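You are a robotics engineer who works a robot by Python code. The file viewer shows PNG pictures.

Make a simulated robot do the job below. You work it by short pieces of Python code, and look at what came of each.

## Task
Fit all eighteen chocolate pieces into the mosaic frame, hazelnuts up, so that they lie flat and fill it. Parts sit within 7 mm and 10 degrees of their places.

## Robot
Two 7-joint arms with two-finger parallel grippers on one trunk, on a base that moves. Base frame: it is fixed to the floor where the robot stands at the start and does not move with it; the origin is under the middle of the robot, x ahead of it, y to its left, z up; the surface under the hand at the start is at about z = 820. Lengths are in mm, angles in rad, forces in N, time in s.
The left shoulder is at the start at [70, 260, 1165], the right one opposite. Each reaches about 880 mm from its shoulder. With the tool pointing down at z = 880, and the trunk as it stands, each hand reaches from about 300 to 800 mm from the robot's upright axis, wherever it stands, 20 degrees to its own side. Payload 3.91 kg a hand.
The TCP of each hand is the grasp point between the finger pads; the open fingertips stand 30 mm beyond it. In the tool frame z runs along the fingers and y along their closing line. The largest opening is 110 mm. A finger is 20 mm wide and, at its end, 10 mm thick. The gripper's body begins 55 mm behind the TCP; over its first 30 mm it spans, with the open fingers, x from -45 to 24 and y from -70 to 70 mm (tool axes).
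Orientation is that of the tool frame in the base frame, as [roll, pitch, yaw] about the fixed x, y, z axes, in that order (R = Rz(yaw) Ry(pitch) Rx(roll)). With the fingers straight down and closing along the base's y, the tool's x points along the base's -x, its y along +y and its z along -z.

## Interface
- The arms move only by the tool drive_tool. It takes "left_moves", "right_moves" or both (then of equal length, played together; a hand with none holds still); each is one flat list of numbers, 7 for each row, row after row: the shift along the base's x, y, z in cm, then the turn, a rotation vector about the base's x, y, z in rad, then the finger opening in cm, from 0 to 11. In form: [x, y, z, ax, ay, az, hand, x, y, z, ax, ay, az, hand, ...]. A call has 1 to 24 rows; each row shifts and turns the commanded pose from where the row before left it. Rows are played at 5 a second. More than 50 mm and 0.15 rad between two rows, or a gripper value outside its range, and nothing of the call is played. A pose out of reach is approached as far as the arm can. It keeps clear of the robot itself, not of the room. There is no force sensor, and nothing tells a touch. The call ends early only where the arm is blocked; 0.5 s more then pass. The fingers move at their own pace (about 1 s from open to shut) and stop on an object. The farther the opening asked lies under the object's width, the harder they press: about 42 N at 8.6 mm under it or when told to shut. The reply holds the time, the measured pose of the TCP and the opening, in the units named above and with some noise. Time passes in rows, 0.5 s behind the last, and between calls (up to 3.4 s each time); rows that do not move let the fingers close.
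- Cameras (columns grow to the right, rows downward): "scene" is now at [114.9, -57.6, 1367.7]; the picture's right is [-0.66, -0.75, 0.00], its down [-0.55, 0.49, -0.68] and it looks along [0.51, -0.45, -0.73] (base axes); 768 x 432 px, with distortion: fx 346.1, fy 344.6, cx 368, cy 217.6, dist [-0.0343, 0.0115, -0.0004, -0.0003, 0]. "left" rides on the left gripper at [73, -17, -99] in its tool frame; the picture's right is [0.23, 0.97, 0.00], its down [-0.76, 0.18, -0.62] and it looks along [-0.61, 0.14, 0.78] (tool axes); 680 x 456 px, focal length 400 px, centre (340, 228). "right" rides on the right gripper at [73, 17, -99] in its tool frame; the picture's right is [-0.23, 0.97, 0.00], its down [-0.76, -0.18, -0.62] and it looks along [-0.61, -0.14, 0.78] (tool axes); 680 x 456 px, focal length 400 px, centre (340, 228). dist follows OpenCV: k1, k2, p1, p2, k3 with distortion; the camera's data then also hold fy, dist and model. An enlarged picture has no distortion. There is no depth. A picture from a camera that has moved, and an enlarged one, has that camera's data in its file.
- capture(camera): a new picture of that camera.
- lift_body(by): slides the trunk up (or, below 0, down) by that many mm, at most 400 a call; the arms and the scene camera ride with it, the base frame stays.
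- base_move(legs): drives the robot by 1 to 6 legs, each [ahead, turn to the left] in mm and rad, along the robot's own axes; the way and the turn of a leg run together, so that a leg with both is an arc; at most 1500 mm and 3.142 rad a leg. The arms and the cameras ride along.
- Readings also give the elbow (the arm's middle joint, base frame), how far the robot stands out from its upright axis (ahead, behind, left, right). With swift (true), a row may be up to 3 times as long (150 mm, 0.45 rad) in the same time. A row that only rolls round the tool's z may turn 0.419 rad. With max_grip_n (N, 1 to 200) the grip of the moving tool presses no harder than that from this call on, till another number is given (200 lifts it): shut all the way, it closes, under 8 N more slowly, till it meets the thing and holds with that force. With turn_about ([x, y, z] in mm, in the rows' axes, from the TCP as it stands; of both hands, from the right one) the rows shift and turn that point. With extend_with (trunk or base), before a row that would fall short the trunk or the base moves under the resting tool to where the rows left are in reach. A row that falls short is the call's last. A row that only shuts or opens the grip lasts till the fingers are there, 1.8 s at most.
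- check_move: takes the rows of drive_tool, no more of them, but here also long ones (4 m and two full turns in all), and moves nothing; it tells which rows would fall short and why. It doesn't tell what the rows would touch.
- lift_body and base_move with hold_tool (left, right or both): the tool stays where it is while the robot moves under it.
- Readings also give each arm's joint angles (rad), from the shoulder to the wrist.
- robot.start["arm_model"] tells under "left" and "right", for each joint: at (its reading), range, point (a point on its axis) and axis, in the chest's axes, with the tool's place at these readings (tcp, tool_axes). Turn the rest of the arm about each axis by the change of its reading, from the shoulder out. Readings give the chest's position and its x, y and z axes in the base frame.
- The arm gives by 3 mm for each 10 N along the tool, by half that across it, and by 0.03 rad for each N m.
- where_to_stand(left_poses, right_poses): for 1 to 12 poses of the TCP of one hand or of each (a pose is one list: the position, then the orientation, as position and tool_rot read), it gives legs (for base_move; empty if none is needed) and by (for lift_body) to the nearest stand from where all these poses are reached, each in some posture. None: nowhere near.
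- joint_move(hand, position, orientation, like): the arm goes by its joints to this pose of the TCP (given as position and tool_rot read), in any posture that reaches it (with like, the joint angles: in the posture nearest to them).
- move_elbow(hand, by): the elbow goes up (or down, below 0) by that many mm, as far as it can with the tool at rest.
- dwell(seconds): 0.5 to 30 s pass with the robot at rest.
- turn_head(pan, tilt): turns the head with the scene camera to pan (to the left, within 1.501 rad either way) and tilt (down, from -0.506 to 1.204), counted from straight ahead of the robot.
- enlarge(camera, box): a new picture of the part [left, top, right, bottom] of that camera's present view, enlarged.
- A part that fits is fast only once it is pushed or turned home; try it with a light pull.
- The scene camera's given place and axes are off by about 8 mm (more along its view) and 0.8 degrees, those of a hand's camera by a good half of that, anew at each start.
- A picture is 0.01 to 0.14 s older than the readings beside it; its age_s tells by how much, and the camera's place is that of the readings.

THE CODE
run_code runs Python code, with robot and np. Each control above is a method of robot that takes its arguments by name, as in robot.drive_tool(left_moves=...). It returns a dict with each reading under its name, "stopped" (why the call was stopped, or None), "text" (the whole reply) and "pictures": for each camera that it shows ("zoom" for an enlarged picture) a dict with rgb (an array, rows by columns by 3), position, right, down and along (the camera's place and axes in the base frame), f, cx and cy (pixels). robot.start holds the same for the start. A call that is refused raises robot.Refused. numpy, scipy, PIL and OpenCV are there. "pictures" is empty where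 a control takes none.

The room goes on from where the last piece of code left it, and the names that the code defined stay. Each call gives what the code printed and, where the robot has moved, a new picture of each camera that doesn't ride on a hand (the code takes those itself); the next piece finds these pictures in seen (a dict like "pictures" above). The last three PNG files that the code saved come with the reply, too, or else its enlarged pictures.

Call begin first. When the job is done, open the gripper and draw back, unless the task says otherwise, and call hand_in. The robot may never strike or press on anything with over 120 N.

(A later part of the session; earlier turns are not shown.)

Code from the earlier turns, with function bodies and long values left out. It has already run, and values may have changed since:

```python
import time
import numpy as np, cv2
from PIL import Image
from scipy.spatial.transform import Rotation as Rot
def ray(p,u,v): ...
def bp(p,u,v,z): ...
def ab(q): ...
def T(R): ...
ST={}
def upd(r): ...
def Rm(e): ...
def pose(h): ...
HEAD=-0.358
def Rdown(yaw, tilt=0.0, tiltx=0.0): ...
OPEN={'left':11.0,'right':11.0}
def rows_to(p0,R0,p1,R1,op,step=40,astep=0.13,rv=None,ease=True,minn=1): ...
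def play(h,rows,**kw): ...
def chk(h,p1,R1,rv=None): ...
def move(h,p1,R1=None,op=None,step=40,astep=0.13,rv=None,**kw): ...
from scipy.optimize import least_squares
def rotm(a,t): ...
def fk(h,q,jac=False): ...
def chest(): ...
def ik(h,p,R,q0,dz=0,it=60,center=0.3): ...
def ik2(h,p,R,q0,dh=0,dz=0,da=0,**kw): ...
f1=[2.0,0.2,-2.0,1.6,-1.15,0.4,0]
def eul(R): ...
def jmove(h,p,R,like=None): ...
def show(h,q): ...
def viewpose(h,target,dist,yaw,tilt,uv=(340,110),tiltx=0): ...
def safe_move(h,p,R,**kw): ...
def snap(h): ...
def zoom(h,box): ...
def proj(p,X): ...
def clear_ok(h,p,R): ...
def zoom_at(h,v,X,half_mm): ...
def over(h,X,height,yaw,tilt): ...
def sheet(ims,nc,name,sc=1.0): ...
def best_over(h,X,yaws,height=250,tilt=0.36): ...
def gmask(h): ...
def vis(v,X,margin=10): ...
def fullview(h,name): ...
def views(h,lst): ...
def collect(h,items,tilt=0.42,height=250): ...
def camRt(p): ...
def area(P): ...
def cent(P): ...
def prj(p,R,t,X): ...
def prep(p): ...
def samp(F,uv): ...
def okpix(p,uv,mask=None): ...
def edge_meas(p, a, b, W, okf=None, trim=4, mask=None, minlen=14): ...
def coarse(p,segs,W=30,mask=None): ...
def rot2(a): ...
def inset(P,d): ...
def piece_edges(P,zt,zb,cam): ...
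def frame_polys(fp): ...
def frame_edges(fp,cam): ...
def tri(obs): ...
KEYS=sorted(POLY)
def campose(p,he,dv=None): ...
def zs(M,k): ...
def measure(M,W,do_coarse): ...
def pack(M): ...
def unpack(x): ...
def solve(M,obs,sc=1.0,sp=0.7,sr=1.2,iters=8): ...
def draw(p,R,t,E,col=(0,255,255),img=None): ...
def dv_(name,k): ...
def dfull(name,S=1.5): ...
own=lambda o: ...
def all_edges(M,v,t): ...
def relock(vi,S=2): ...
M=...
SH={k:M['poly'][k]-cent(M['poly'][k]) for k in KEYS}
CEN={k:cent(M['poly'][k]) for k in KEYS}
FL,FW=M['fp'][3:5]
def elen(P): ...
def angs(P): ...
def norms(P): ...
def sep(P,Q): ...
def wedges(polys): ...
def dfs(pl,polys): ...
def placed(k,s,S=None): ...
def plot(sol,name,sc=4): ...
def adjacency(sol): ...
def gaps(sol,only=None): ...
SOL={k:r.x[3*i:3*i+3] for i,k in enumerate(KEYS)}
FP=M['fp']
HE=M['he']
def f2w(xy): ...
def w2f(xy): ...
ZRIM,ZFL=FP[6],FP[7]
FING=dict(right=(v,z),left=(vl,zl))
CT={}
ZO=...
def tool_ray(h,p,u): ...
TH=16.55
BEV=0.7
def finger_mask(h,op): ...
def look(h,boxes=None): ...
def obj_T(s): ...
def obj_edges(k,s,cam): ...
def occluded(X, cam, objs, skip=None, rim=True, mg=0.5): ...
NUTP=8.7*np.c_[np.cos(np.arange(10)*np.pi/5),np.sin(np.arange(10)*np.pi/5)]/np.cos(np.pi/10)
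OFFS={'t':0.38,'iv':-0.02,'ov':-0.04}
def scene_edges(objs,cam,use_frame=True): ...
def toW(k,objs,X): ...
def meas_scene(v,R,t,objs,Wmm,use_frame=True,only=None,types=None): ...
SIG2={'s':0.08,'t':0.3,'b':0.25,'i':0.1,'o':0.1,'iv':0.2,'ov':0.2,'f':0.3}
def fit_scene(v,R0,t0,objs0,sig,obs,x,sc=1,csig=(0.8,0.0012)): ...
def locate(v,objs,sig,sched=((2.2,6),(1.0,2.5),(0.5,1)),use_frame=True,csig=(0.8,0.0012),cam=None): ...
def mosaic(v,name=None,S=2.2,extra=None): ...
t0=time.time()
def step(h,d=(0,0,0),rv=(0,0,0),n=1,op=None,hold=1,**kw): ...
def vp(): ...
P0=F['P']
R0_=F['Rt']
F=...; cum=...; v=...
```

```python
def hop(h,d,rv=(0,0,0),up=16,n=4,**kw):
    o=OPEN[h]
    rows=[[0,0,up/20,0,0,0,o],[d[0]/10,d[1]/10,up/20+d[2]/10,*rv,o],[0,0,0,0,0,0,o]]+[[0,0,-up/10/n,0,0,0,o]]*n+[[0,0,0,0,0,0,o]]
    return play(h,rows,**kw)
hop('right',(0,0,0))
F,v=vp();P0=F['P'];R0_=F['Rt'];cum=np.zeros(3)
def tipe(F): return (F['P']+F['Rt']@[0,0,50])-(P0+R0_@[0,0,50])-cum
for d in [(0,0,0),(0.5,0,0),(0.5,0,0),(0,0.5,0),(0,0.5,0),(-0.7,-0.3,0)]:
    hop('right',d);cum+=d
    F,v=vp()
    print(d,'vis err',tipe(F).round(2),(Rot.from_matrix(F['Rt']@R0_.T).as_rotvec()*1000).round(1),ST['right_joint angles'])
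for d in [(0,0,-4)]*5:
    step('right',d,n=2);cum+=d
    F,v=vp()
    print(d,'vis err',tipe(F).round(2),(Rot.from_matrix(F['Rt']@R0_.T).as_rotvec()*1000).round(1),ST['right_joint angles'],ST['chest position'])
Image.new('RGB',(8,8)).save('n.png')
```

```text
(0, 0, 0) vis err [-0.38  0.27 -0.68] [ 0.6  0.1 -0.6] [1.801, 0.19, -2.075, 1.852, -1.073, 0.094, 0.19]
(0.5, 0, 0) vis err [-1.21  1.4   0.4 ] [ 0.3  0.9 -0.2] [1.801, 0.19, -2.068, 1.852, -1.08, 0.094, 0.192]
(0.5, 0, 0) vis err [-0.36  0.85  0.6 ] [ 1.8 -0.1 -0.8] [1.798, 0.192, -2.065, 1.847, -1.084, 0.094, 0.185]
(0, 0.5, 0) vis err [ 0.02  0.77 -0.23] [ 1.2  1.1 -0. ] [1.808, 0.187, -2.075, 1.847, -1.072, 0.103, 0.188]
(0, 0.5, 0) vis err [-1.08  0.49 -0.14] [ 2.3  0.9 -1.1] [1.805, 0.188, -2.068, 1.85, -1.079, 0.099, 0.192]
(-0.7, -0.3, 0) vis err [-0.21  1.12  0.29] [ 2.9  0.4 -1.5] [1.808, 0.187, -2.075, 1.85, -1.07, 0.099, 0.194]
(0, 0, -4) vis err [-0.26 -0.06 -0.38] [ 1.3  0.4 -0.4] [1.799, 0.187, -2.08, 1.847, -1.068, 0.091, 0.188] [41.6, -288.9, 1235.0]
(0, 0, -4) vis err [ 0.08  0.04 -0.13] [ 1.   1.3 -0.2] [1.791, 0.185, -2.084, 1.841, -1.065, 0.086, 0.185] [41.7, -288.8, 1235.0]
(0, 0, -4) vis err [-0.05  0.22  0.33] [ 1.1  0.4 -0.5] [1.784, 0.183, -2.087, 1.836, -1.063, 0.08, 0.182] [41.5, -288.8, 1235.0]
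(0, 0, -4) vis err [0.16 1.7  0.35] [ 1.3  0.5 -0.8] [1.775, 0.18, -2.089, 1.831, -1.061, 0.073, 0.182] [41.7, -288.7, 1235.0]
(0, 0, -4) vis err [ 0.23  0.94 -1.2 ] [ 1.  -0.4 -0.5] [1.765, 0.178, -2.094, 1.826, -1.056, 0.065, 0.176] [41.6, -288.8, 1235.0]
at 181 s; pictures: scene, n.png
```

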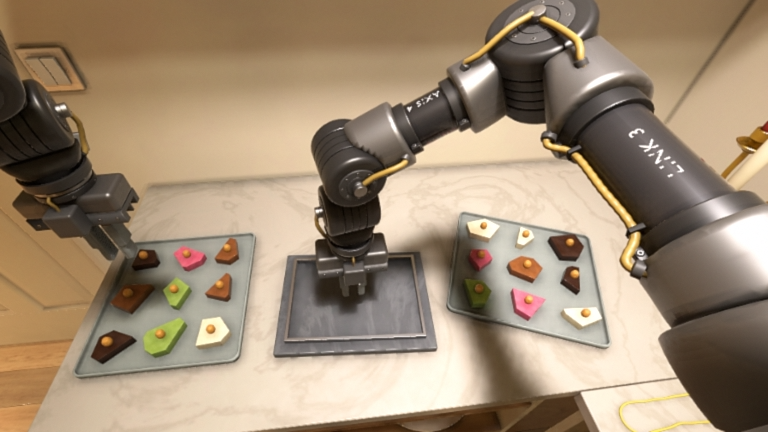

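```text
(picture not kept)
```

```python
from scipy.optimize import minimize
ORDER=['B9','B8','A4','A8','A9','A1','A6','A2','A7','A3','A5','B1','B5','B6','B4','B2','B3','B7']
def f(x):
    s={k:SOL[k]+x[3*i:3*i+3]*[1,1,1/30] for i,k in enumerate(KEYS)};out=[]
    for n,g_ in gaps(s):
        ks=[n[:2]]+([n[2:]] if n[2]!='w' else [])
        last=max(ks,key=ORDER.index)
        if last=='B7': out+=list((g_-2.3)*0.5)
        elif n in('B1B3','B3B5'): out+=list((g_-2.6)*0.5)
        elif last in('B3','B2'): out+=list((g_-1.0)*0.5)
        else: out+=list(g_-0.85)
    return np.r_[out,x*np.tile([0.03,0.03,0.5],18)]
r=least_squares(f,np.zeros(54))
TGT={k:SOL[k]+r.x[3*i:3*i+3]*[1,1,1/30] for i,k in enumerate(KEYS)}
print({k:(TGT[k]-SOL[k])[:2].round(1).tolist() for k in ORDER})
print([(n,g_.round(1).tolist()) for n,g_ in gaps(TGT)])
def s2w(s,zb=None): return np.r_[f2w(s[:2]),ZFL if zb is None else zb,s[2]+FP[2],0,0]
def w2s(o): return np.r_[w2f(o[:2]),o[3]-FP[2]]
def wrap(a): return (a+np.pi)%(2*np.pi)-np.pi
def clearances(k,s,others):
    P=placed(k,s);out={'wl':P[:,0].min()+FL/2,'wr':FL/2-P[:,0].max(),'wn':P[:,1].min()+FW/2,'wf':FW/2-P[:,1].max()}
    for l,sl in others.items():
        if l!=k and np.linalg.norm(sl[:2]-s[:2])<95: out[l]=sep(P,placed(l,sl))
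    return out
def drop_pose(k,s,others,want=3.5,lim=7):
    bst=None
    for dx in np.arange(-lim,lim+.1,0.5):
        for dy in np.arange(-lim,lim+.1,0.5):
            if np.hypot(dx,dy)>lim: continue
            c=min(clearances(k,s+[dx,dy,0],others).values());sc=min(c,want)-0.03*np.hypot(dx,dy)
            if bst is None or sc>bst[0]: bst=(sc,np.array([dx,dy,0]),c)
    return bst[1],bst[2]
for i,k in enumerate(ORDER):
    print(k,drop_pose(k,TGT[k],{l:TGT[l] for l in ORDER[:i]}))
```

```text
{'B9': [-0.5, 0.1], 'B8': [-0.3, 0.0], 'A4': [-0.3, 0.1], 'A8': [-0.5, 0.1], 'A9': [-0.8, 0.0], 'A1': [-0.8, 0.1], 'A6': [-1.1, 0.1], 'A2': [-1.2, -0.0], 'A7': [-1.0, 0.1], 'A3': [-1.3, 0.1], 'A5': [-1.5, 0.4], 'B1': [-1.4, 0.1], 'B5': [-1.9, 0.7], 'B6': [-1.8, 0.2], 'B4': [-1.8, 0.5], 'B2': [-1.1, 0.7], 'B3': [-0.2, -0.4], 'B7': [-0.8, 0.2]}
[('A1A2', [0.9, 0.9]), ('A1A8', [1.3, 1.4]), ('A1B8', [1.1, 0.7]), ('A1B9', [1.0, 1.0]), ('A1A6', [1.5, 1.3]), ('A2A6', [1.1, 1.1]), ('A2B1', [1.0, 1.0]), ('A2B5', [0.8, 0.7]), ('A2A7', [1.2, 1.2]), ('A2A8', [0.9, 0.9]), ('A3A9', [0.8, 0.9]), ('A3A7', [1.0, 1.0]), ('A3A5', [1.1, 1.0]), ('A3B6', [0.9, 0.6]), ('A4A8', [1.4, 1.5]), ('A4A9', [0.8, 0.9]), ('A5B4', [1.0, 0.9]), ('A5B6', [1.2, 1.0]), ('A5A7', [1.2, 1.0]), ('A5B5', [1.0, 1.1]), ('A6B1', [1.0, 1.1]), ('A6B9', [0.6, 0.7]), ('A7A9', [1.0, 1.2]), ('A7A8', [0.9, 1.0]), ('A8A9', [1.1, 1.1]), ('A8B8', [1.1, 1.2]), ('B1B3', [2.8, 2.5]), ('B1B5', [1.3, 1.4]), ('B2B6', [1.7, 1.8]), ('B2B4', [1.9, 1.9]), ('B2B7', [2.0, 1.8]), ('B3B7', [1.8, 2.0]), ('B3B5', [3.7, 3.5]), ('B4B5', [1.3, 1.2]), ('B4B7', [2.2, 2.3]), ('B4B6', [1.1, 1.1]), ('B5B7', [2.1, 2.3]), ('B8B9', [1.1, 1.2]), ('A3w', [1.1, 1.1]), ('A4w', [1.4, 1.4]), ('A4w', [1.1, 1.1]), ('A6w', [1.6, 1.6]), ('A8w', [1.0, 1.1]), ('A9w', [1.3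, 1.2]), ('B1w', [1.4, 1.2]), ('B2w', [0.6, 0.6]), ('B2w', [2.5, 2.3]), ('B3w', [1.8, 1.8]), ('B3w', [1.4, 1.2]), ('B6w', [1.4, 1.3]), ('B7w', [2.0, 2.1]), ('B8w', [1.1, 1.1]), ('B9w', [0.7, 0.7]), ('B9w', [1.2, 1.2])]
B9 (array([3. , 2.5, 0. ]), np.float64(3.6867107514129884))
B8 (array([2.5, 3.5, 0. ]), np.float64(3.5680973443575112))
A4 (array([ 2.5, -2.5,  0. ]), np.float64(3.5552836266446093))
A8 (array([6., 0., 0.]), np.float64(3.516836257563149))
A9 (array([ 6.5, -2. ,  0. ]), np.float64(2.958880102553656))
A1 (array([ 4. , -0.5,  0. ]), np.float64(3.651262941801985))
A6 (array([5.5, 2. , 0. ]), np.float64(3.5587152786333007))
A2 (array([4. , 2.5, 0. ]), np.float64(3.5463640562866416))
A7 (array([6. , 1.5, 0. ]), np.float64(3.543726576245355))
A3 (array([ 6.5, -1.5,  0. ]), np.float64(2.3565940600099395))
A5 (array([ 3., -1.,  0.]), np.float64(3.527459177557894))
B1 (array([6.5, 2.5, 0. ]), np.float64(3.6895832024998043))
B5 (array([ 5. , -0.5,  0. ]), np.float64(3.506658044016083))
B6 (array([ 5.5, -2.5,  0. ]), np.float64(3.782884207353689))
B4 (array([ 6.5, -2. ,  0. ]), np.float64(1.6770241283345229))
B2 (array([ 0.5, -1.5,  0. ]), np.float64(1.6984003817446194))
B3 (array([-0.5,  1. ,  0. ]), np.float64(2.0842582900378375))
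B7 (array([0., 0., 0.]), np.float64(1.7652340156988147))
at 181 s; pictures: none, as the robot has not moved
```

```python
ZTRAY=825.35-BEV
PLACED={}   # world states of pieces in the frame
CMD={}
def sync(h): CMD[h]=pose(h)
def play(h,rows,**kw):
    r=None
    if h not in CMD: sync(h)
    p,R=CMD[h]
    for i in range(0,len(rows),24):
        fl=[float(x) for row in rows[i:i+24] for x in row]
        r=upd(robot.drive_tool(**{h+'_moves':fl},**kw))
        for row in rows[i:i+24]: p=p+np.array(row[:3])*10;R=Rot.from_rotvec(row[3:6]).as_matrix()@R
        if r['stopped']: sync(h);raise RuntimeError('STOPPED '+str(r['stopped']))
    pm,Rm_=pose(h);e=pm-p;ea=Rot.from_matrix(Rm_@R.T).as_rotvec()
    if np.linalg.norm(e)>5 or np.linalg.norm(ea)>0.02: print('resync',h,e.round(1),ea.round(3));sync(h)
    else: CMD[h]=(p+0.2*e,Rot.from_rotvec(0.2*ea).as_matrix()@R)
    return r
def move(h,p1,R1=None,op=None,step=40,astep=0.13,spin=None,hold=1,**kw):
    if h not in CMD: sync(h)
    p0,R0=CMD[h]
    if R1 is None: R1=R0
    if op is not None: OPEN[h]=op
    rv=None
    if spin is not None:   # turn about the vertical by 'spin', then mend the small rest
        rows=rows_to(p0,R0,p1,None,OPEN[h],step,astep,np.array([0,0,spin]))
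        rest=Rot.from_matrix(R1@(rotm([0,0,1],spin)@R0).T).as_rotvec();assert np.linalg.norm(rest)<0.1,rest
        rows.append([0,0,0,*rest,OPEN[h]])
    else: rows=rows_to(p0,R0,p1,R1,OPEN[h],step,astep,rv)
    return play(h,rows+[[0,0,0,0,0,0,OPEN[h]]]*hold,**kw)
def yaw_of(R): return wrap(np.arctan2(R[1,0],R[0,0])-HEAD)   # 0: camera on the far side
def Ry_(d): return Rdown(np.pi+d)
def cur_yaw(h):
    # unwrapped yaw from joint 7
    q=ST[h+'_joint angles'];d=yaw_of(pose(h)[1]);g_=-q[6]-0.4
    return d+2*np.pi*round((g_-d)/(2*np.pi))
def goto(h,p,d,op=None,**kw):
    d0=yaw_of(CMD[h][1]) if h in CMD else yaw_of(pose(h)[1]);du=cur_yaw(h);d0+=2*np.pi*round((du-d0)/(2*np.pi))
    spin=d-d0
    c=chk(h,p,Ry_(d),rv=np.array([0,0,spin]))
    if 'fall short' in c['text']: raise RuntimeError(c['text'])
    return move(h,p,Ry_(d),op=op,spin=spin,astep=0.2*0.7,**kw)
def finger_clear(c,d,others,op=26):
    R=Ry_(d);out=99
    for l,o in others.items():
        q=R.T@np.r_[o[:2]-c,0];dx=max(abs(q[0])-10.5,0);dy=max(abs(q[1])-(op/2+12.5),0)
        out=min(out,np.hypot(dx,dy)-8.7)
    return out
def pred_cov(h,k,st,d,others):
    R=Ry_(d);P=np.r_[st[:2],st[2]+18+33];Rc=R@CT[h][1];t=P+R@CT[h][0];objs=dict(others);objs[k]=st
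    p=dict(f=399.7,cx=340,cy=228);mask=finger_mask(h,17);obs=[]
    for kk,i,ty,A,B in scene_edges(objs,t):
        Aw,Bw=toW(kk,objs,A),toW(kk,objs,B);X=np.linspace(Aw,Bw,max(6,int(np.linalg.norm(A-B)/2)));dep=(X-t)@Rc[:,2];u=prj(p,Rc,t,X)
        gd=(dep>60)&(dep<330)&(u[:,0]>0)&(u[:,0]<679)&(u[:,1]>0)&(u[:,1]<303)
        if gd.sum()<4: continue
        gd[gd]&=mask[u[gd,1].astype(int),u[gd,0].astype(int)]==0
        gd&=~occluded(X,t,objs,skip=kk,rim=kk!='F',mg=0.5 if ty in 'bf' else 0)
        if gd.sum()<4: continue
        ii=np.where(gd)[0];uu=u[ii[[len(ii)//5,-1-len(ii)//5]]]
        obs.append(dict(k=kk,i=i,ty=ty,A=A,B=B,xy=(uu-[340,228])/399.7,s=0.2,L=2*len(ii),d=dep[ii].mean()))
    sig={k:HSIG}
    x,_,cov=fit_scene(None,Rc,t,objs,sig,obs,None)
    return np.sqrt(np.diag(cov))[6:10]*[1,1,1,30]
HSIG=np.array([3,3,2,0.08,0.01,0.01])
def plan(h,k,tg,show=5):
    st=s2w(tg,ZFL+14);turn=wrap(st[3]);out=[]
    Pp=np.r_[CEN[k],876];Pq=np.r_[st[:2],890]
    qp=ik(h,Pp,Ry_(0),f1)[0][6];qq=ik(h,Pq,Ry_(0),f1)[0][6]
    for d in np.arange(-2.75,2.76,0.25):
        if abs(qq-d)>2.55: continue
        dp=min([d-turn+2*np.pi*n for n in(-1,0,1)],key=lambda x:abs(qp-x))
        if abs(qp-dp)>2.55: continue
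        fc=finger_clear(st[:2],d,{l:o for l,o in PLACED.items() if l!=k})
        if fc<3: continue
        sd=pred_cov(h,k,st,d,{l:o for l,o in PLACED.items() if l!=k})
        out.append((np.linalg.norm(sd*[1,1,0.5,1])+0.1/fc+0.005*abs(qp-dp),d,dp,fc,sd))
    out.sort(key=lambda x:x[0])
    for o in out[:show]: print('  d %.2f pick %.2f fingerclear %.1f'%o[1:4],o[4].round(2))
    return out[0][1],out[0][2]
ZGRIP=ZTRAY+18+3+29.6
def hover_pick(h,k,dp):
    p=CMD[h][0] if h in CMD else pose(h)[0]
    if p[2]<945: move(h,np.r_[p[:2],960],hold=0)
    goto(h,np.r_[CEN[k],960],dp,op=3.6,hold=0)
    move(h,np.r_[CEN[k],ZGRIP+27],step=20)
    v=look(h,[[200,0,480,188]])
    F=locate(v,{k:np.r_[CEN[k],ZTRAY,0,0,0]},{k:np.array([4,4,0.5,0.03,1e-4,1e-4])},sched=((3,8),(1.2,2.5),(0.5,1)),use_frame=False)
    o=F['objs'][k];rel=F['Rt'].T@(o[:3]-F['P'])
    print('hover',k,'moved',(o[:3]-np.r_[CEN[k],ZTRAY]).round(2),round(o[3],3),'in tool',rel.round(2),'n',len(F['obs']),'res',np.median([np.abs(x['e']).mean() for x in F['obs']]).round(2))
    return v,F,rel
sync('right');sync('left')
k='B9';h='right'
d,dp=plan(h,k,TGT[k])
v,F,rel=hover_pick(h,k,dp);mosaic(v,'m1.png');print(ST['right_joint angles'])
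```

```text
d 1.75 pick -1.39 fingerclear 99.0 [0.21 0.2  0.38 0.14]
  d -1.50 pick 1.64 fingerclear 99.0 [0.26 0.25 0.37 0.18]
  d 1.50 pick -1.64 fingerclear 99.0 [0.27 0.25 0.54 0.14]
  d -2.00 pick 1.14 fingerclear 99.0 [0.3  0.26 0.52 0.17]
  d 1.25 pick -1.89 fingerclear 99.0 [0.35 0.17 0.75 0.1 ]
resync right [ 3.1 -4.   1.3] [ 0.005 -0.004 -0.006]
hover B9 moved [ 0.18  0.05 -0.36] -0.001 in tool [ 1.17 -1.83 76.47] n 3 res 0.01
[2.005, 1.442, -2.32, 2.126, -1.267, -0.117, 0.613]
at 186 s; pictures: scene, m1.png
```

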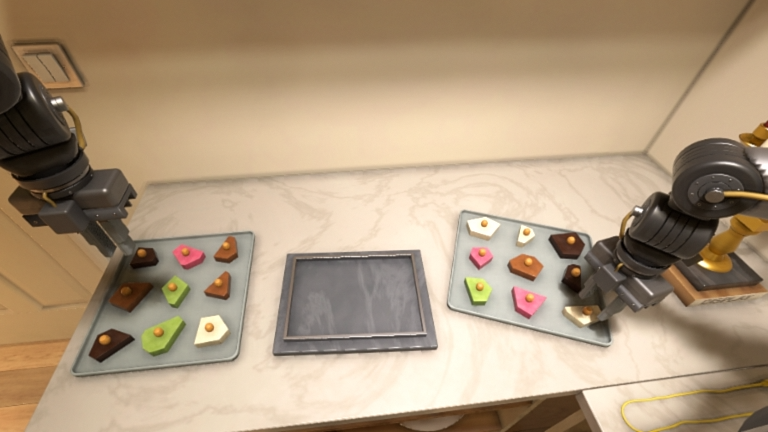

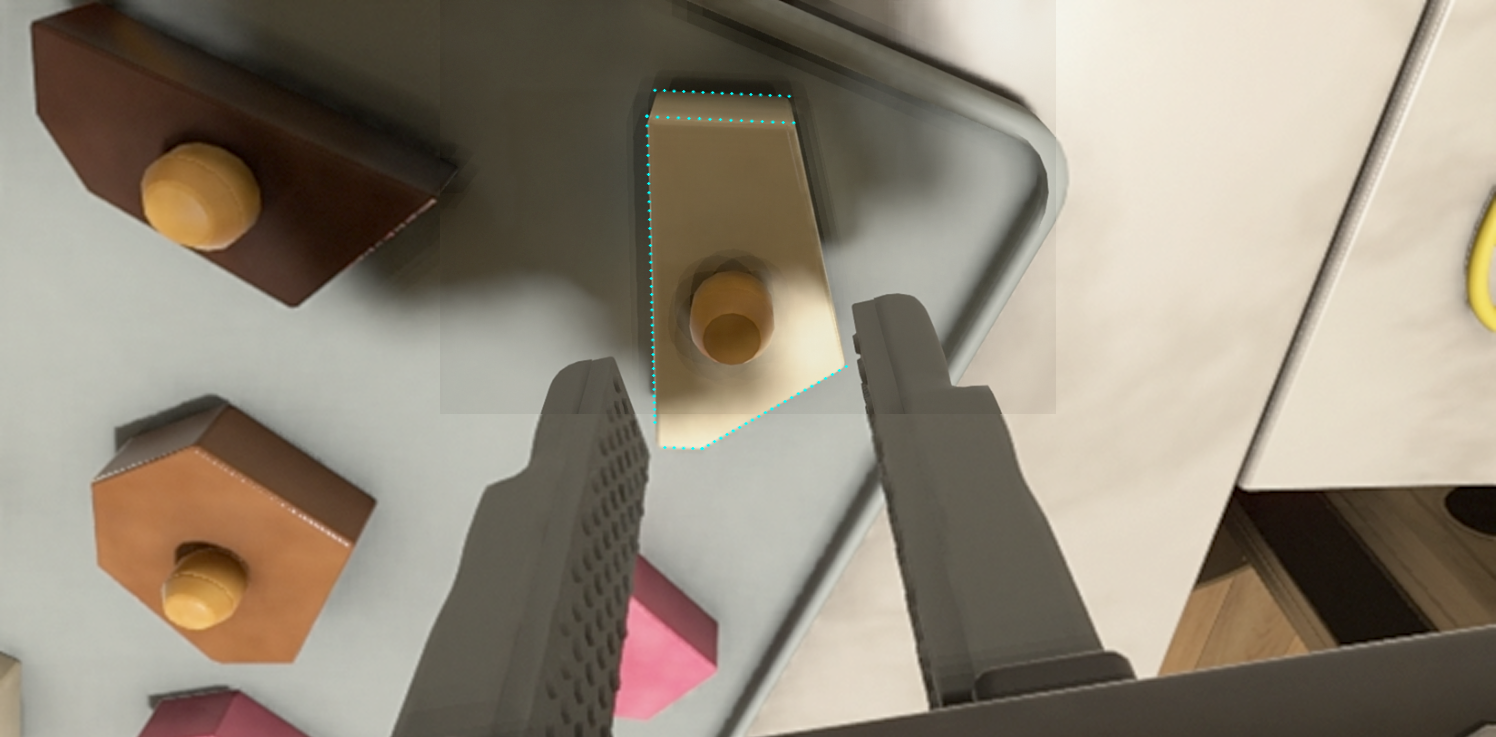

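```python
def piece_edges(P,zt,zb,cam):
    out=[]
    for i in range(len(P)):
        a,b=P[i],P[(i+1)%len(P)];d=(b-a)/np.linalg.norm(b-a);n=np.array([d[1],-d[0]])
        f=(cam[:2]-a)@n/(cam[2]-zt)
        if f<0.012: out.append((i,'s',np.r_[a,zt],np.r_[b,zt]))
        elif f>0.065:
            out.append((i,'t',np.r_[a-0.4*n,zt+0.3],np.r_[b-0.4*n,zt+0.3]));out.append((i,'b',np.r_[a,zb],np.r_[b,zb]))
    return out
HB=[[190,10,360,124],[340,10,510,124],[190,114,360,228],[340,114,510,228]]
INH={}
def state_from(Rw,tw):
    yaw=np.arctan2(Rw[1,0]-Rw[0,1],Rw[0,0]+Rw[1,1]);rv=Rot.from_matrix(Rw@rotm([0,0,1],yaw).T).as_rotvec()
    return np.r_[tw,yaw,rv[:2]]
def held_state(h,v):
    Rc,tc=campose(v,HE[h]);Ro,to=INH[h]
    return state_from(Rc@Ro,tc+Rc@to)
def set_inh(h,F,k):
    Ro,to=obj_T(F['objs'][k]);INH[h]=(F['R'].T@Ro,F['R'].T@(to-F['t']))
def inh_tool(h):
    t,R=CT[h];Ro,to=INH[h];return t+R@to,(R@Ro)[:,2]
def grip(h,k,F,rel):
    d=F['Rt']@(rel-[0,0,50.6])
    assert np.linalg.norm(d[:2])<8 and abs(d[2]+27)<4,d
    o=OPEN[h]
    play(h,[[d[0]/10,d[1]/10,d[2]/50,0,0,0,o]]+[[0,0,d[2]/50,0,0,0,o]]*4+[[0,0,0,0,0,0,o]])
    OPEN[h]=0
    play(h,[[0,0,0,0,0,0,0]]*3,max_grip_n=20);print('grip',ST[h+'_opening'])
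    step(h,(0,0,12),n=3)
    v=look(h,HB);Rc,tc=campose(v,HE[h]);Rt=Rc@CT[h][1].T;P=tc-Rt@CT[h][0]
    s=np.r_[P+Rt@[0,0,50.6],F['objs'][k][3],0,0]
    F2=locate(v,{k:s},{k:np.array([2,2,2,0.1,0.02,0.02])},sched=((3,8),(2,4),(1.0,2),(0.5,1)),use_frame=False,csig=(1e-3,1e-6))
    set_inh(h,F2,k);a,b=inh_tool(h)
    print('held',k,'open',v['op'],'pos in tool',a.round(2),'axis',b.round(3),'yaw',round(F2['objs'][k][3],3),'n',len(F2['obs']),'res',np.median([np.abs(x['e']).mean() for x in F2['obs']]).round(2),'sd',np.sqrt(np.diag(F2['cov']))[6:].round(3))
    return v
v=grip(h,k,F,rel);mosaic(v,'m2.png');
```

```text
grip 13.2
held B9 open 13.2 pos in tool [ 1.12  0.12 52.94] axis [-0.015 -0.009 -1.   ] yaw -0.002 n 8 res 0.04 sd [0.322 0.205 0.449 0.004 0.013 0.017]
at 190 s; pictures: scene, m2.png
```

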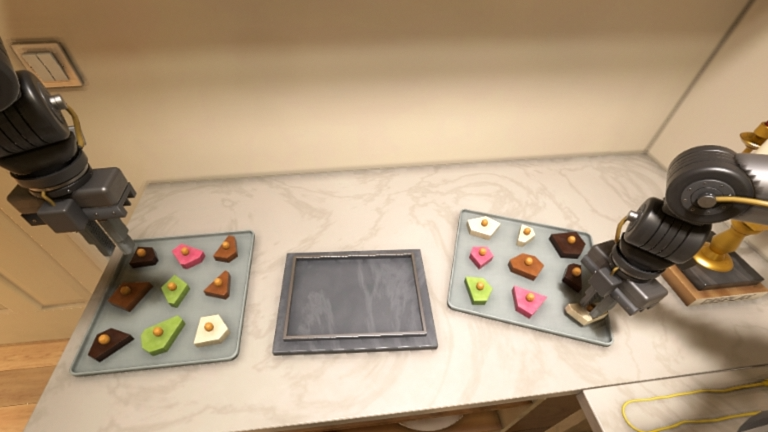

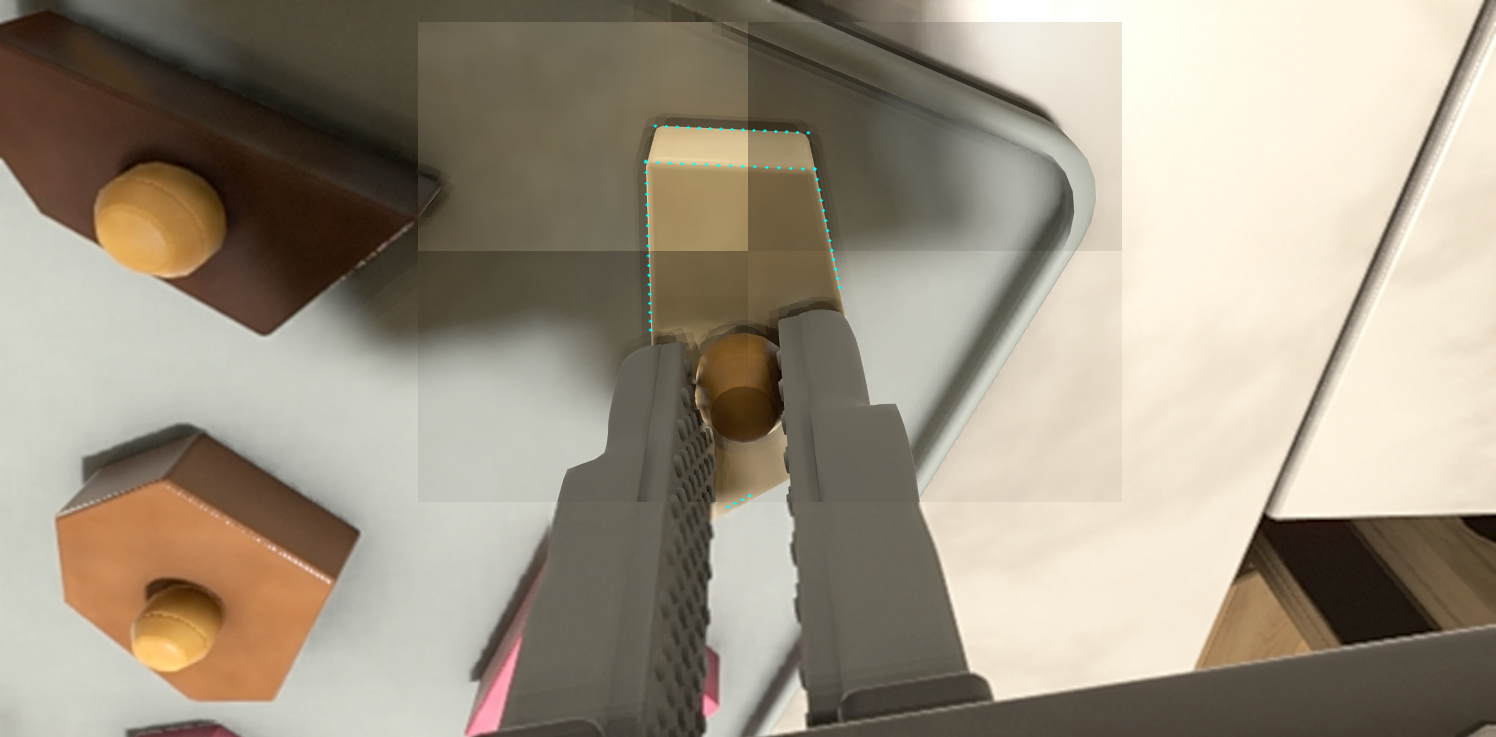

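```python
move('right',np.r_[CMD['right'][0][:2],960])
upd(robot.turn_head(pan=-0.2,tilt=0.98));upd(robot.dwell(seconds=1))
def sbox(p,X,w):
    u=proj(p,X);return [u[0]-w/2,u[1]-w*9/32,u[0]+w/2,u[1]+w*9/32]
s=upd(robot.capture(camera='scene'))['pictures']['scene']
SZ=[zoom('scene',sbox(s,X,w)) for X,w in((np.r_[FP[:2],845],208),(np.r_[CEN['A5'],840],240),(np.r_[CEN['B5'],840],224))]
print([(z['f'],z['cx'],z['cy'],z['rgb'].shape,z.get('fy')) for z in SZ],s['position'])
ims=[]
for z in SZ:
    R,t=camRt(z);E=frame_edges(FP,t)
    for kk in KEYS:
        if kk!='B9': E+=piece_edges(M['poly'][kk],*zs(M,kk),t)
    E=[e for e in E if np.abs(prj(z,R,t,e[2])).max()<3000]
    ims.append(draw(z,R,t,E))
sheet(ims,2,'s1.png')
```

```text
[(1272.4, 357.7, 202.9, (435, 768, 3), None), (1083.5, 905.6, 246.3, (435, 768, 3), None), (1155.1, -230.6, 253.3, (435, 768, 3), None)] [ 160.3 -331.8 1425.2]
at 193 s; pictures: scene, s1.png
```

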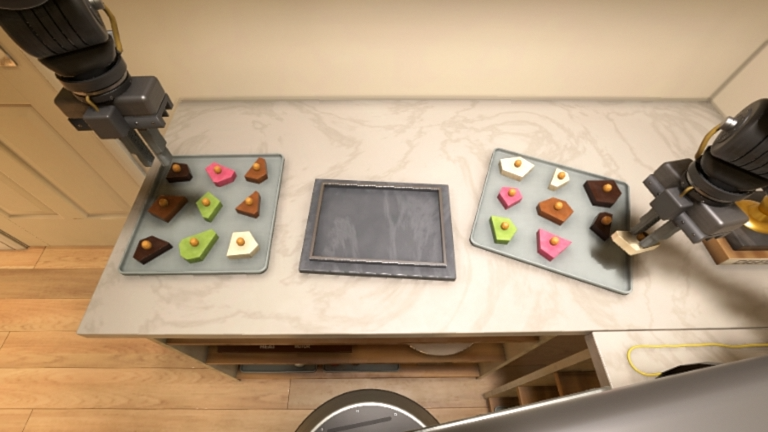

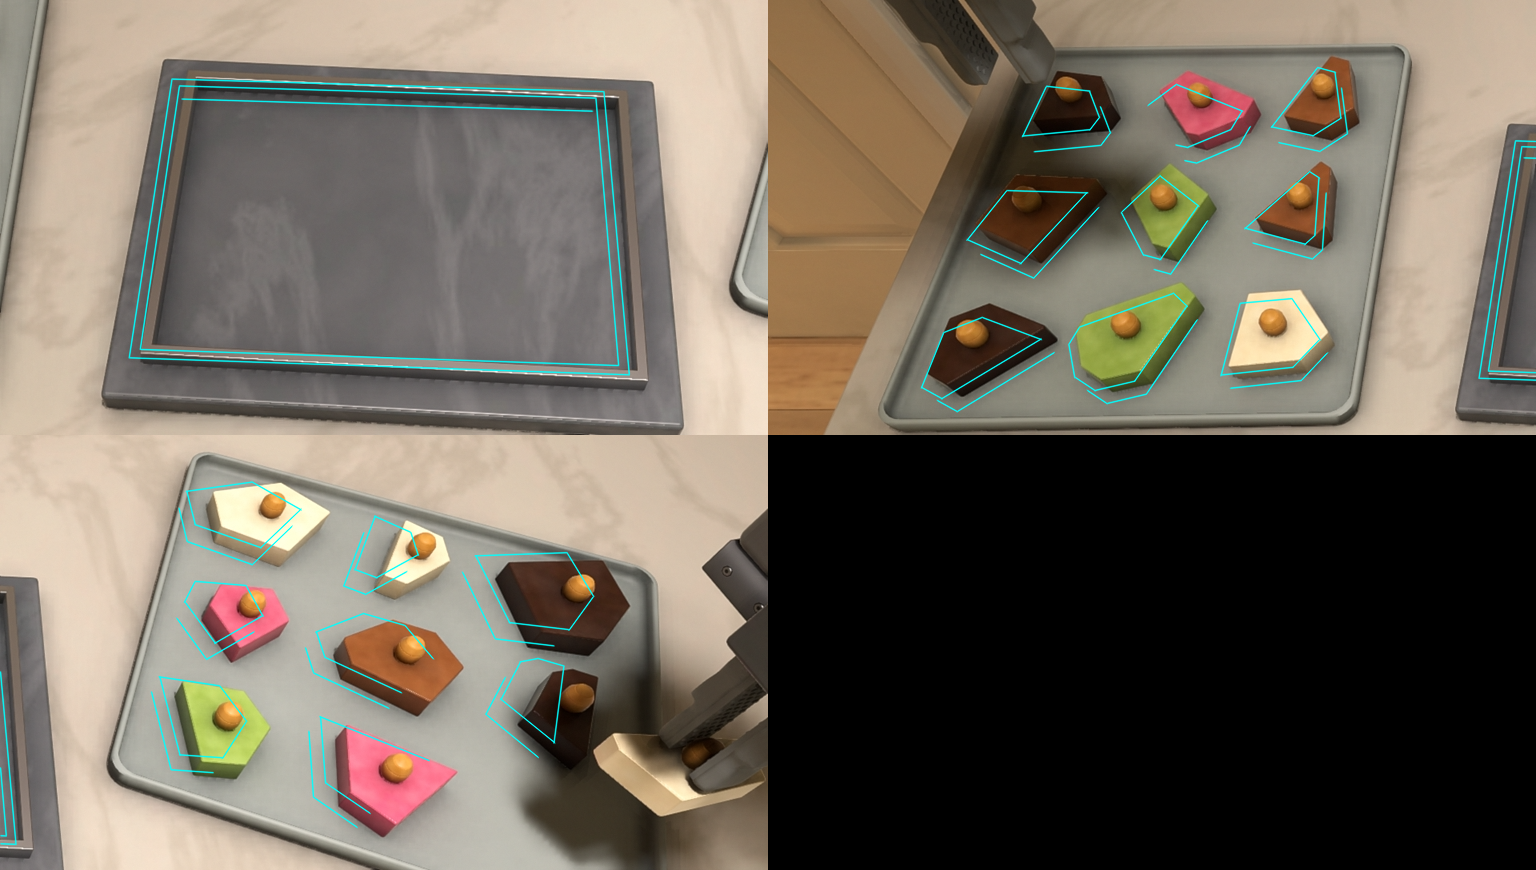

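```python
R0s,t0s=camRt(SZ[0]);pairs=[]
for z,ks in((SZ[1],['A2','A3','A5','A6','A8','A9','A7']),(SZ[2],['B1','B2','B4','B5','B7','B8'])):
    for kk in ks:
        E=piece_edges(M['poly'][kk],*zs(M,kk),t0s)
        sh=coarse(z,[(prj(z,R0s,t0s,A),prj(z,R0s,t0s,B),1) for i,ty,A,B in E],40);X=np.r_[CEN[kk],838]
        pairs.append((z,X,prj(z,R0s,t0s,X)+sh))
Po=frame_polys(FP)[1]
for X,u in zip(Po,[(139,359),(647,379),(626,90),(187,72)]): pairs.append((SZ[0],np.r_[X,ZRIM],np.array(u,float)))
def f(he):
    R,t=campose(SZ[0],he);return np.concatenate([prj(z,R,t,X)-u for z,X,u in pairs])
r=least_squares(f,np.zeros(6),loss='soft_l1');print(r.x.round(1),r.fun.round(1));HE['scene']=r.x
def box_occ(X,cam,R,t,lo,hi):
    Xl=(X-t)@R;D=(cam-t)@R-Xl
    with np.errstate(divide='ignore',invalid='ignore'): a=(np.array(lo)-Xl)/D;b=(np.array(hi)-Xl)/D
    return np.minimum(np.maximum(a,b).min(1),1)>np.maximum(np.minimum(a,b).max(1),0)
def robot_geom():
    out=[];c,C=chest()
    for h in('left','right'):
        P,R=pose(h);op=ST[h+'_opening'];_,_,_,pt=fk(h,ST[h+'_joint angles'],True);pt=pt@C.T+c
        bx=[((-13,-op/2-14,5),(13,op/2+14,32)),((-15,-op/2-20,-40),(15,op/2+20,12)),((-19,-op/2-26,-60),(19,op/2+26,-30)),((-50,-76,-150),(30,76,-52)),((20,-55,-145),(115,55,-70))]
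        sph=[(x,62) for x in np.linspace(P-R[:,2]*150,pt[4],6)]+[(x,65) for x in np.linspace(pt[4],pt[3],9)]+[(pt[3],85),(pt[4],80)]
        out.append((P,R,bx,sph))
    return out
def rob_occ(X,cam,G):
    occ=np.zeros(len(X),bool);D=cam-X;D/=np.linalg.norm(D,axis=1)[:,None]
    for P,R,bx,sph in G:
        for lo,hi in bx: occ|=box_occ(X,cam,R,P,lo,hi)
        for c,r in sph: occ|=np.linalg.norm(np.cross(c-X,D),axis=1)<r
    return occ
def slook(targets):
    v=upd(robot.capture(camera='scene'))['pictures']['scene'];v['h']='scene';v['mask']=None;v['G']=robot_geom()
    R,t=campose(v,HE['scene']);vv=dict(v,position=t,right=R[:,0],down=R[:,1],along=R[:,2])
    v['tiles']=[zoom('scene',sbox(vv,X,w)) for X,w in targets]
    return v
FT=[(np.r_[f2w([-60,-40]),848],128),(np.r_[f2w([60,-40]),848],128),(np.r_[f2w([-60,55]),848],128),(np.r_[f2w([60,55]),848],128)]
def meas_scene(v,R,t,objs,Wmm,use_frame=True,only=None,types=None):
    obs=[];sc=v['h']=='scene';dmax=1200 if sc else 420
    for k,i,ty,A,B in scene_edges(objs,t,use_frame):
        Aw,Bw=toW(k,objs,A),toW(k,objs,B)
        ss=np.linspace(0,1,max(12,int(np.linalg.norm(A-B))));X=Aw+ss[:,None]*(Bw-Aw);dep=(X-t)@R[:,2]
        good=(dep>60)&(dep<dmax)
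        if good.sum()<5: continue
        if not sc: u=prj(v,R,t,X);good&=(u[:,0]>0)&(u[:,0]<680)&(u[:,1]>0)&(u[:,1]<456)
        if good.sum()<5: continue
        near={l:o for l,o in objs.items() if np.linalg.norm(X[::4,:2]-o[:2],axis=1).min()<100}
        good&=~occluded(X,t,near,skip=k,rim=k!='F',mg=0.7 if (ty in 'bf' or sc) else 0.2)
        if sc: good&=~rob_occ(X,t,v['G'])
        if good.sum()<4: continue
        for ti,p in enumerate(v['tiles']):
            H_,W_=p['rgb'].shape[:2]
            uu=prj(p,R,t,X);ins=good&(uu[:,0]>0)&(uu[:,0]<W_)&(uu[:,1]>0)&(uu[:,1]<H_)
            if ins.sum()<4: continue
            idx=np.where(ins)[0];i0,i1=idx[0],idx[-1];d=dep[idx].mean()
            al=np.linalg.norm(uu[i0:i1+1]-uu[i0],axis=1);al/=al[-1];gg=ins[i0:i1+1].astype(float)
            W=max(2.0,Wmm*p['f']/d)
            m=edge_meas(p,uu[i0],uu[i1],W,okf=lambda s:np.interp(s,al,gg)>0.99,mask=v['mask'],trim=3 if sc else 5,minlen=16 if sc else 20)
            if m is None or m[1]<0.035: continue
            obs.append(dict(k=k,i=i,ty=ty,A=A,B=B,xy=(m[0]-[p['cx'],p['cy']])/p['f'],s=m[1],L=m[2]*d/p['f'],d=d,ti=ti,px=m[0],w=1.6 if sc else 1))
    return obs
def fit_multi(cams,csigs,objs0,sig,obs,x,sc=1,link=None):
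    ks=list(sig);nc=len(cams);pr=np.concatenate([[c[0]]*3+[c[1]]*3 for c in csigs]+[sig[k] for k in ks])
    def state(x):
        y=x*pr;o=dict(objs0)
        for j,k in enumerate(ks): o[k]=objs0[k]+y[6*(nc+j):6*(nc+j+1)]
        return [(Rot.from_rotvec(y[6*j+3:6*j+6]).as_matrix()@R0,t0+y[6*j:6*j+3]) for j,(R0,t0) in enumerate(cams)],o
    if x is None: x=np.zeros(len(pr))
    A=np.array([o['A'] for o in obs]);B=np.array([o['B'] for o in obs]);XY=np.array([np.c_[o['xy'],[1,1]] for o in obs]);dd=np.array([o['d'] for o in obs]);ci=np.array([o['c'] for o in obs])
    sg=np.array([o['w']*SIG2[o['ty']]*max(1,np.sqrt(15/o['L']))*max(1,np.sqrt(0.12/o['s'])) for o in obs])*sc
    names=['F']+list(objs0);oi=np.array([names.index(o['k']) for o in obs])
    def res(x):
        cs,o=state(x);S=np.array([np.zeros(6)]+[o[k] for k in names[1:]])
        Ro=(Rot.from_rotvec(np.c_[S[:,4:6],np.zeros(len(S))])*Rot.from_rotvec(S[:,3:4]*[0,0,1])).as_matrix()
        Rc=np.array([c[0] for c in cs])[ci];tc=np.array([c[1] for c in cs])[ci]
        Aw=np.einsum('nij,nj->ni',Ro[oi],A)+S[oi,:3]-tc;Bw=np.einsum('nij,nj->ni',Ro[oi],B)+S[oi,:3]-tc
        l=np.einsum('ni,nij->nj',np.cross(Aw,Bw),Rc);l/=np.linalg.norm(l[:,:2],axis=1)[:,None]
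        e=np.einsum('nki,ni->nk',XY,l)*dd[:,None];ex=[]
        if link is not None:
            k,j,Rl,tl,sl=link;Rk,tk=obj_T(o[k]);R,t=cs[j]
            ex=np.r_[(R.T@(tk-t)-tl)/sl[0],Rot.from_matrix(Rk@(R@Rl).T).as_rotvec()/sl[1]]
        return np.r_[(e/sg[:,None]).ravel(),x,ex],e
    ne=2*len(obs);act=np.where(pr>2e-4)[0];I=np.eye(len(x))
    for it in range(10):
        r,e=res(x)
        if it in(0,5): J=np.array([(res(x+1e-3*I[j])[0]-r)/1e-3 for j in act]).T
        w=np.ones(len(r))
        if it>0 or sc<=1.5: w[:ne]=np.repeat(1/(1+(r[:ne].reshape(-1,2)**2).mean(1)/4),2)
        H=J.T@(J*w[:,None]);x=x.copy();x[act]-=np.linalg.solve(H,J.T@(w*r))
    r,e=res(x)
    for o,ee in zip(obs,e): o['e']=ee
    C=np.zeros((len(x),len(x)));C[np.ix_(act,act)]=np.linalg.inv(H)
    return x,state(x),C*np.outer(pr,pr)
def locate2(vs,objs,sig,sched=((2.2,6),(1.0,2.5),(0.5,1)),use_frame=True,csigs=None,link=None,cams=None):
    if cams is None: cams=[campose(v,HE[v['h']]) for v in vs]
    if csigs is None: csigs=[(1.2,0.0015) if v['h']=='scene' else (0.8,0.0012) for v in vs]
    x=None;cs,o=cams,dict(objs)
    for W,sc in sched:
        obs=[]
        for j,v in enumerate(vs):
            oo=meas_scene(v,*cs[j],o,W,use_frame)
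            for q in oo: q['c']=j
            obs+=oo
        x,(cs,o),cov=fit_multi(cams,csigs,objs,sig,obs,x,sc,link)
    sd=np.sqrt(np.diag(cov));ks=list(sig);sds={k:sd[6*(len(vs)+j):6*(len(vs)+j+1)] for j,k in enumerate(ks)}
    for j,v in enumerate(vs):
        R,t=cs[j];v['fit']=dict(R=R,t=t,objs=o,obs=[q for q in obs if q['c']==j],sd=sds,csd=sd[6*j:6*j+6],dt=t-cams[j][1],dr=Rot.from_matrix(R@cams[j][0].T).as_rotvec(),use_frame=use_frame)
        if v['h']!='scene': Rt=R@CT[v['h']][1].T;v['fit'].update(Rt=Rt,P=t-Rt@CT[v['h']][0])
    return vs[0]['fit']
def stile(v,ti,dots=True):
    p=v['tiles'][ti];F=v['fit'];im=(255*(p['rgb']/255.)**0.8).astype(np.uint8)
    if dots:
      for k,i,ty,A,B in scene_edges(F['objs'],F['t'],F['use_frame']):
        X=np.linspace(toW(k,F['objs'],A),toW(k,F['objs'],B),max(4,int(np.linalg.norm(A-B)/3)))
        oc=occluded(X,F['t'],F['objs'],skip=k,rim=k!='F',mg=0)
        if 'G' in v: oc|=rob_occ(X,F['t'],v['G'])
        for u in prj(p,F['R'],F['t'],X[~oc]):
            if np.abs(u).max()<2000: cv2.circle(im,(int(u[0]*16-8),int(u[1]*16-8)),12,(0,255,255),-1,cv2.LINE_AA,4)
    return im
TRAY={k:np.r_[CEN[k],ZTRAY,0,0,0] for k in KEYS if k!='B9'}
vs_=slook(FT+[(np.r_[CEN[a],835],128) for a in('A3','A9','A8','B1','B8','B5')])
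F=locate2([vs_],TRAY,{},csigs=[(5,0.01)])
print(F['dt'].round(2),F['dr'].round(4),F['csd'].round(4))
for ty in SIG2: 
    e=[o['e'].mean() for o in F['obs'] if o['ty']==ty]
    if e: print(ty,len(e),np.median(e).round(2),np.median(np.abs(e)).round(2))
R0,t0=camRt(vs_);HE['scene']=np.r_[R0.T@(F['t']-t0),Rot.from_matrix(R0.T@F['R']).as_rotvec()*1000];print(HE['scene'])
sheet([stile(vs_,i) for i in(0,3,5,8)],2,'s2.png')
```

```text
[ -0.2  -2.5  10.4  -6.  -12.3 -17.6] [-0.5  0.5 -0.7  0.3  0.5  0.  -0.8  0.3 -0.1 -0.2 -0.3 -0.5  0.6  0.1
 -0.2 -0.1 -0.  -0.9 -1.2 -0.3  0.1  0.3 -0.5 -0.3  1.   0.8  0.4 -5.7
  0.3  1.3  0.2  1.   0.7 -1.1]
[2.09 0.98 0.25] [-0.0009  0.0028 -0.0006] [1.939e-01 1.530e-01 1.357e-01 2.000e-04 3.000e-04 1.000e-04]
s 58 0.01 0.09
t 61 0.13 0.14
b 58 -0.07 0.16
i 2 -0.1 0.1
o 7 0.18 0.18
iv 7 -0.25 0.25
ov 2 -0.04 0.04
f 2 0.16 0.16
[ -1.92966979  -3.8617958   11.08052201  -8.2647032  -10.37902953
 -18.17541894]
at 193 s; pictures: s2.png
```

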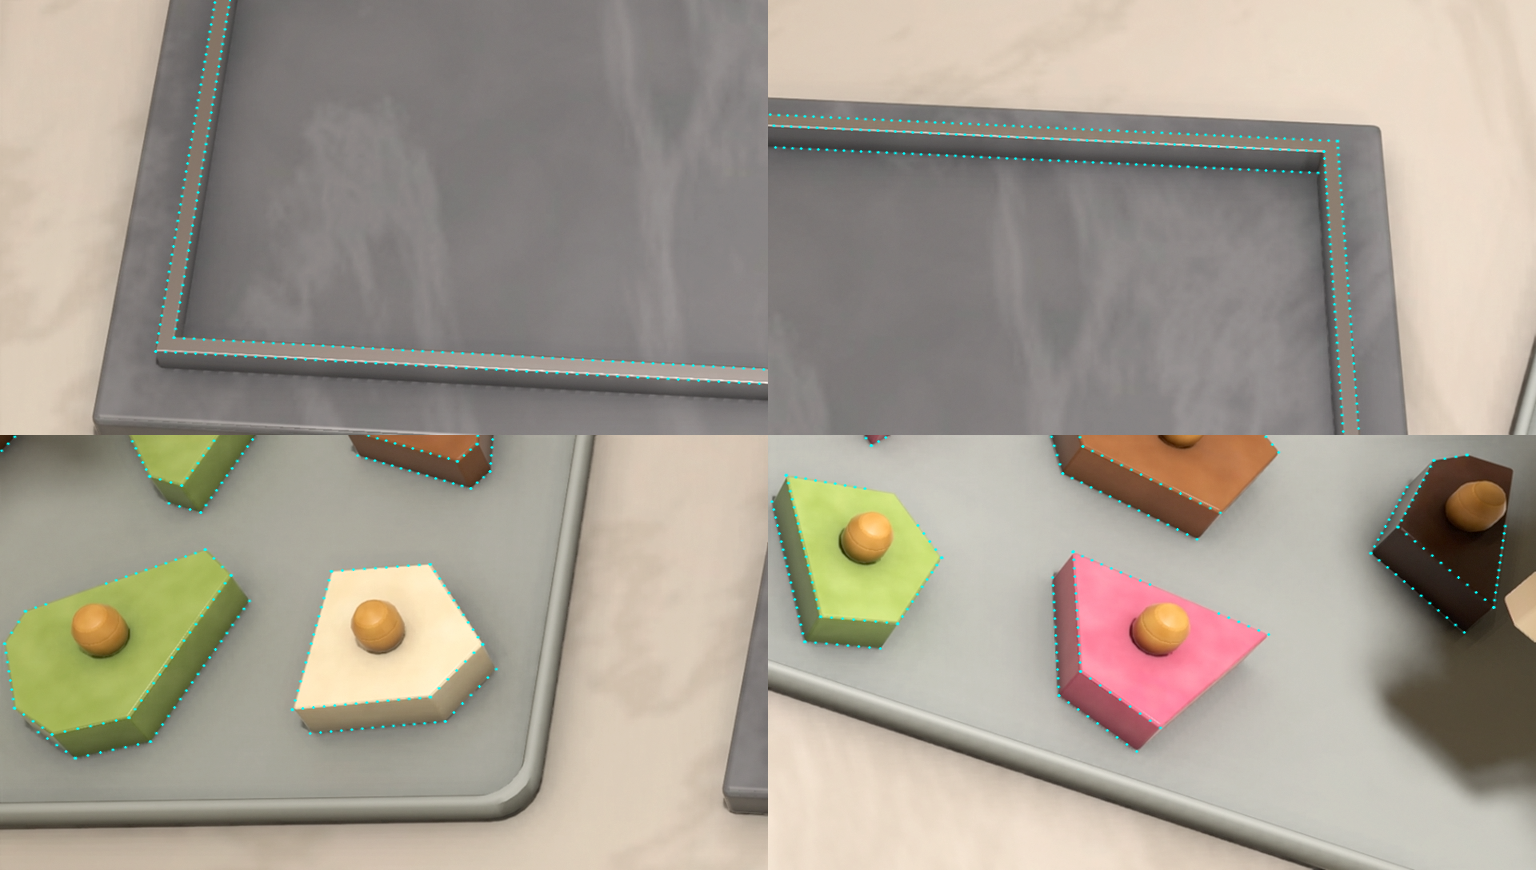

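```python
PSIG=np.array([0.4,0.4,1e-5,0.01,1e-6,1e-6])
def both(h,k,first=False,tag=None):
    v=look(h);s=slook(FT)
    objs=dict(PLACED);objs[k]=held_state(h,v)
    sig={l:PSIG for l in PLACED if l!=k};sig[k]=np.array([3,3,3,0.05,0.02,0.02])
    sched=((3,8),(1.6,4),(0.9,2),(0.5,1)) if first else ((2.2,6),(1.0,2.5),(0.5,1))
    F=locate2([v,s],objs,sig,sched=sched,link=(k,0,*INH[h],(0.7,0.015)))
    o=F['objs'][k];old=inh_tool(h)[0];set_inh(h,F,k)
    for l in PLACED:
        if l!=k:
            dd=F['objs'][l]-PLACED[l]
            if np.linalg.norm(dd[:2])>0.35 or abs(dd[3])>0.015: print('   neighbour',l,'shifted',dd[[0,1,3]].round(3))
            w=np.clip(1-(F['sd'][l]/PSIG)**2,0,1);PLACED[l]=PLACED[l]+dd*(0.7 if np.linalg.norm(dd[:2])<0.35 else 1)
    cl=clearances(k,w2s(o),{l:w2s(x) for l,x in PLACED.items()})
    rs=[np.median([np.abs(q['e']).mean() for q in x['fit']['obs'] if q['k']==k] or [9]) for x in(v,s)];ns=[sum(q['k']==k for q in x['fit']['obs']) for x in(v,s)]
    e=w2s(o)-GOAL;print('%s %s: err %s %.1fdeg  zb %.1f tilt %s sd %s res %s n %s slip %s gaps %s'%(tag or '',k,e[:2].round(2),np.degrees(wrap(e[2])),o[2]-ZFL,o[4:].round(3),F['sd'][k][:3].round(2),np.round(rs,2),ns,(inh_tool(h)[0]-old).round(1),{a:round(float(b),1) for a,b in cl.items() if b<6}))
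    global LAST;LAST=(v,s,o,cl)
    return o,cl
def delta_to(o,goal_s,zb,P,level=False):
    w=s2w(goal_s,zb);rv=np.array([-o[4]*level,-o[5]*level,wrap(w[3]-o[3])]);R=Rot.from_rotvec(rv).as_matrix()
    return w[:3]-(P+R@(o[:3]-P)),rv
def carry(h,k,d,goal_s,zb):
    p=CMD[h][0]
    if p[2]<955: move(h,np.r_[p[:2],962],hold=0,step=25)
    t,R=CT[h];Ro,to=INH[h];pt=t+R@to;Rt=Ry_(d);w=s2w(goal_s,zb)
    yaw=state_from(Rt@R@Ro,np.zeros(3))[3];d=d+wrap(w[3]-yaw);Rt=Ry_(d)
    P=w[:3]-Rt@pt
    goto(h,np.r_[P[:2],962],d,step=35)
    move(h,P,step=14,hold=2)
def show2(name,k):
    v,s,o,cl=LAST;a=mosaic(v,S=1.6);us=[prj(p,s['fit']['R'],s['fit']['t'],o[:3]+[0,0,15]) for p in s['tiles']]
    ti=int(np.argmin([np.linalg.norm((u-[384,217])*[1,1.5]) for u in us]));b=stile(s,ti)
    b=cv2.resize(b,None,fx=a.shape[0]/b.shape[0],fy=a.shape[0]/b.shape[0],interpolation=cv2.INTER_CUBIC)[:a.shape[0]]
    Image.fromarray(np.hstack([a,b])).save(name)
GOAL=TGT[k].copy();off,c=drop_pose(k,GOAL,{l:w2s(x) for l,x in PLACED.items()});print(off,c)
carry(h,k,d,GOAL+off,ZFL+22)
t0=time.time();o,cl=both(h,k,True);print(time.time()-t0,LAST[0]['fit']['dt'],LAST[1]['fit']['dt'],ST['right_joint angles']);show2('p1.png',k)
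```

```text
[3.  2.5 0. ] 3.6867107514129884
 B9: err [1.94 1.73] 0.5deg  zb 22.9 tilt [ 0.005 -0.003] sd [0.23 0.18 0.36] res [0.03 9.  ] n [5, 0] slip [-0.1  0.1 -1. ] gaps {'wl': 2.6, 'wn': 2.7}
11.117896318435669 [ 0.19639242 -0.22049614 -0.49789499] [-0.07710436 -0.19913186 -0.84598137] [1.763, -0.056, -2.068, 1.752, -1.037, 0.11, -1.393]
at 201 s; pictures: scene
```

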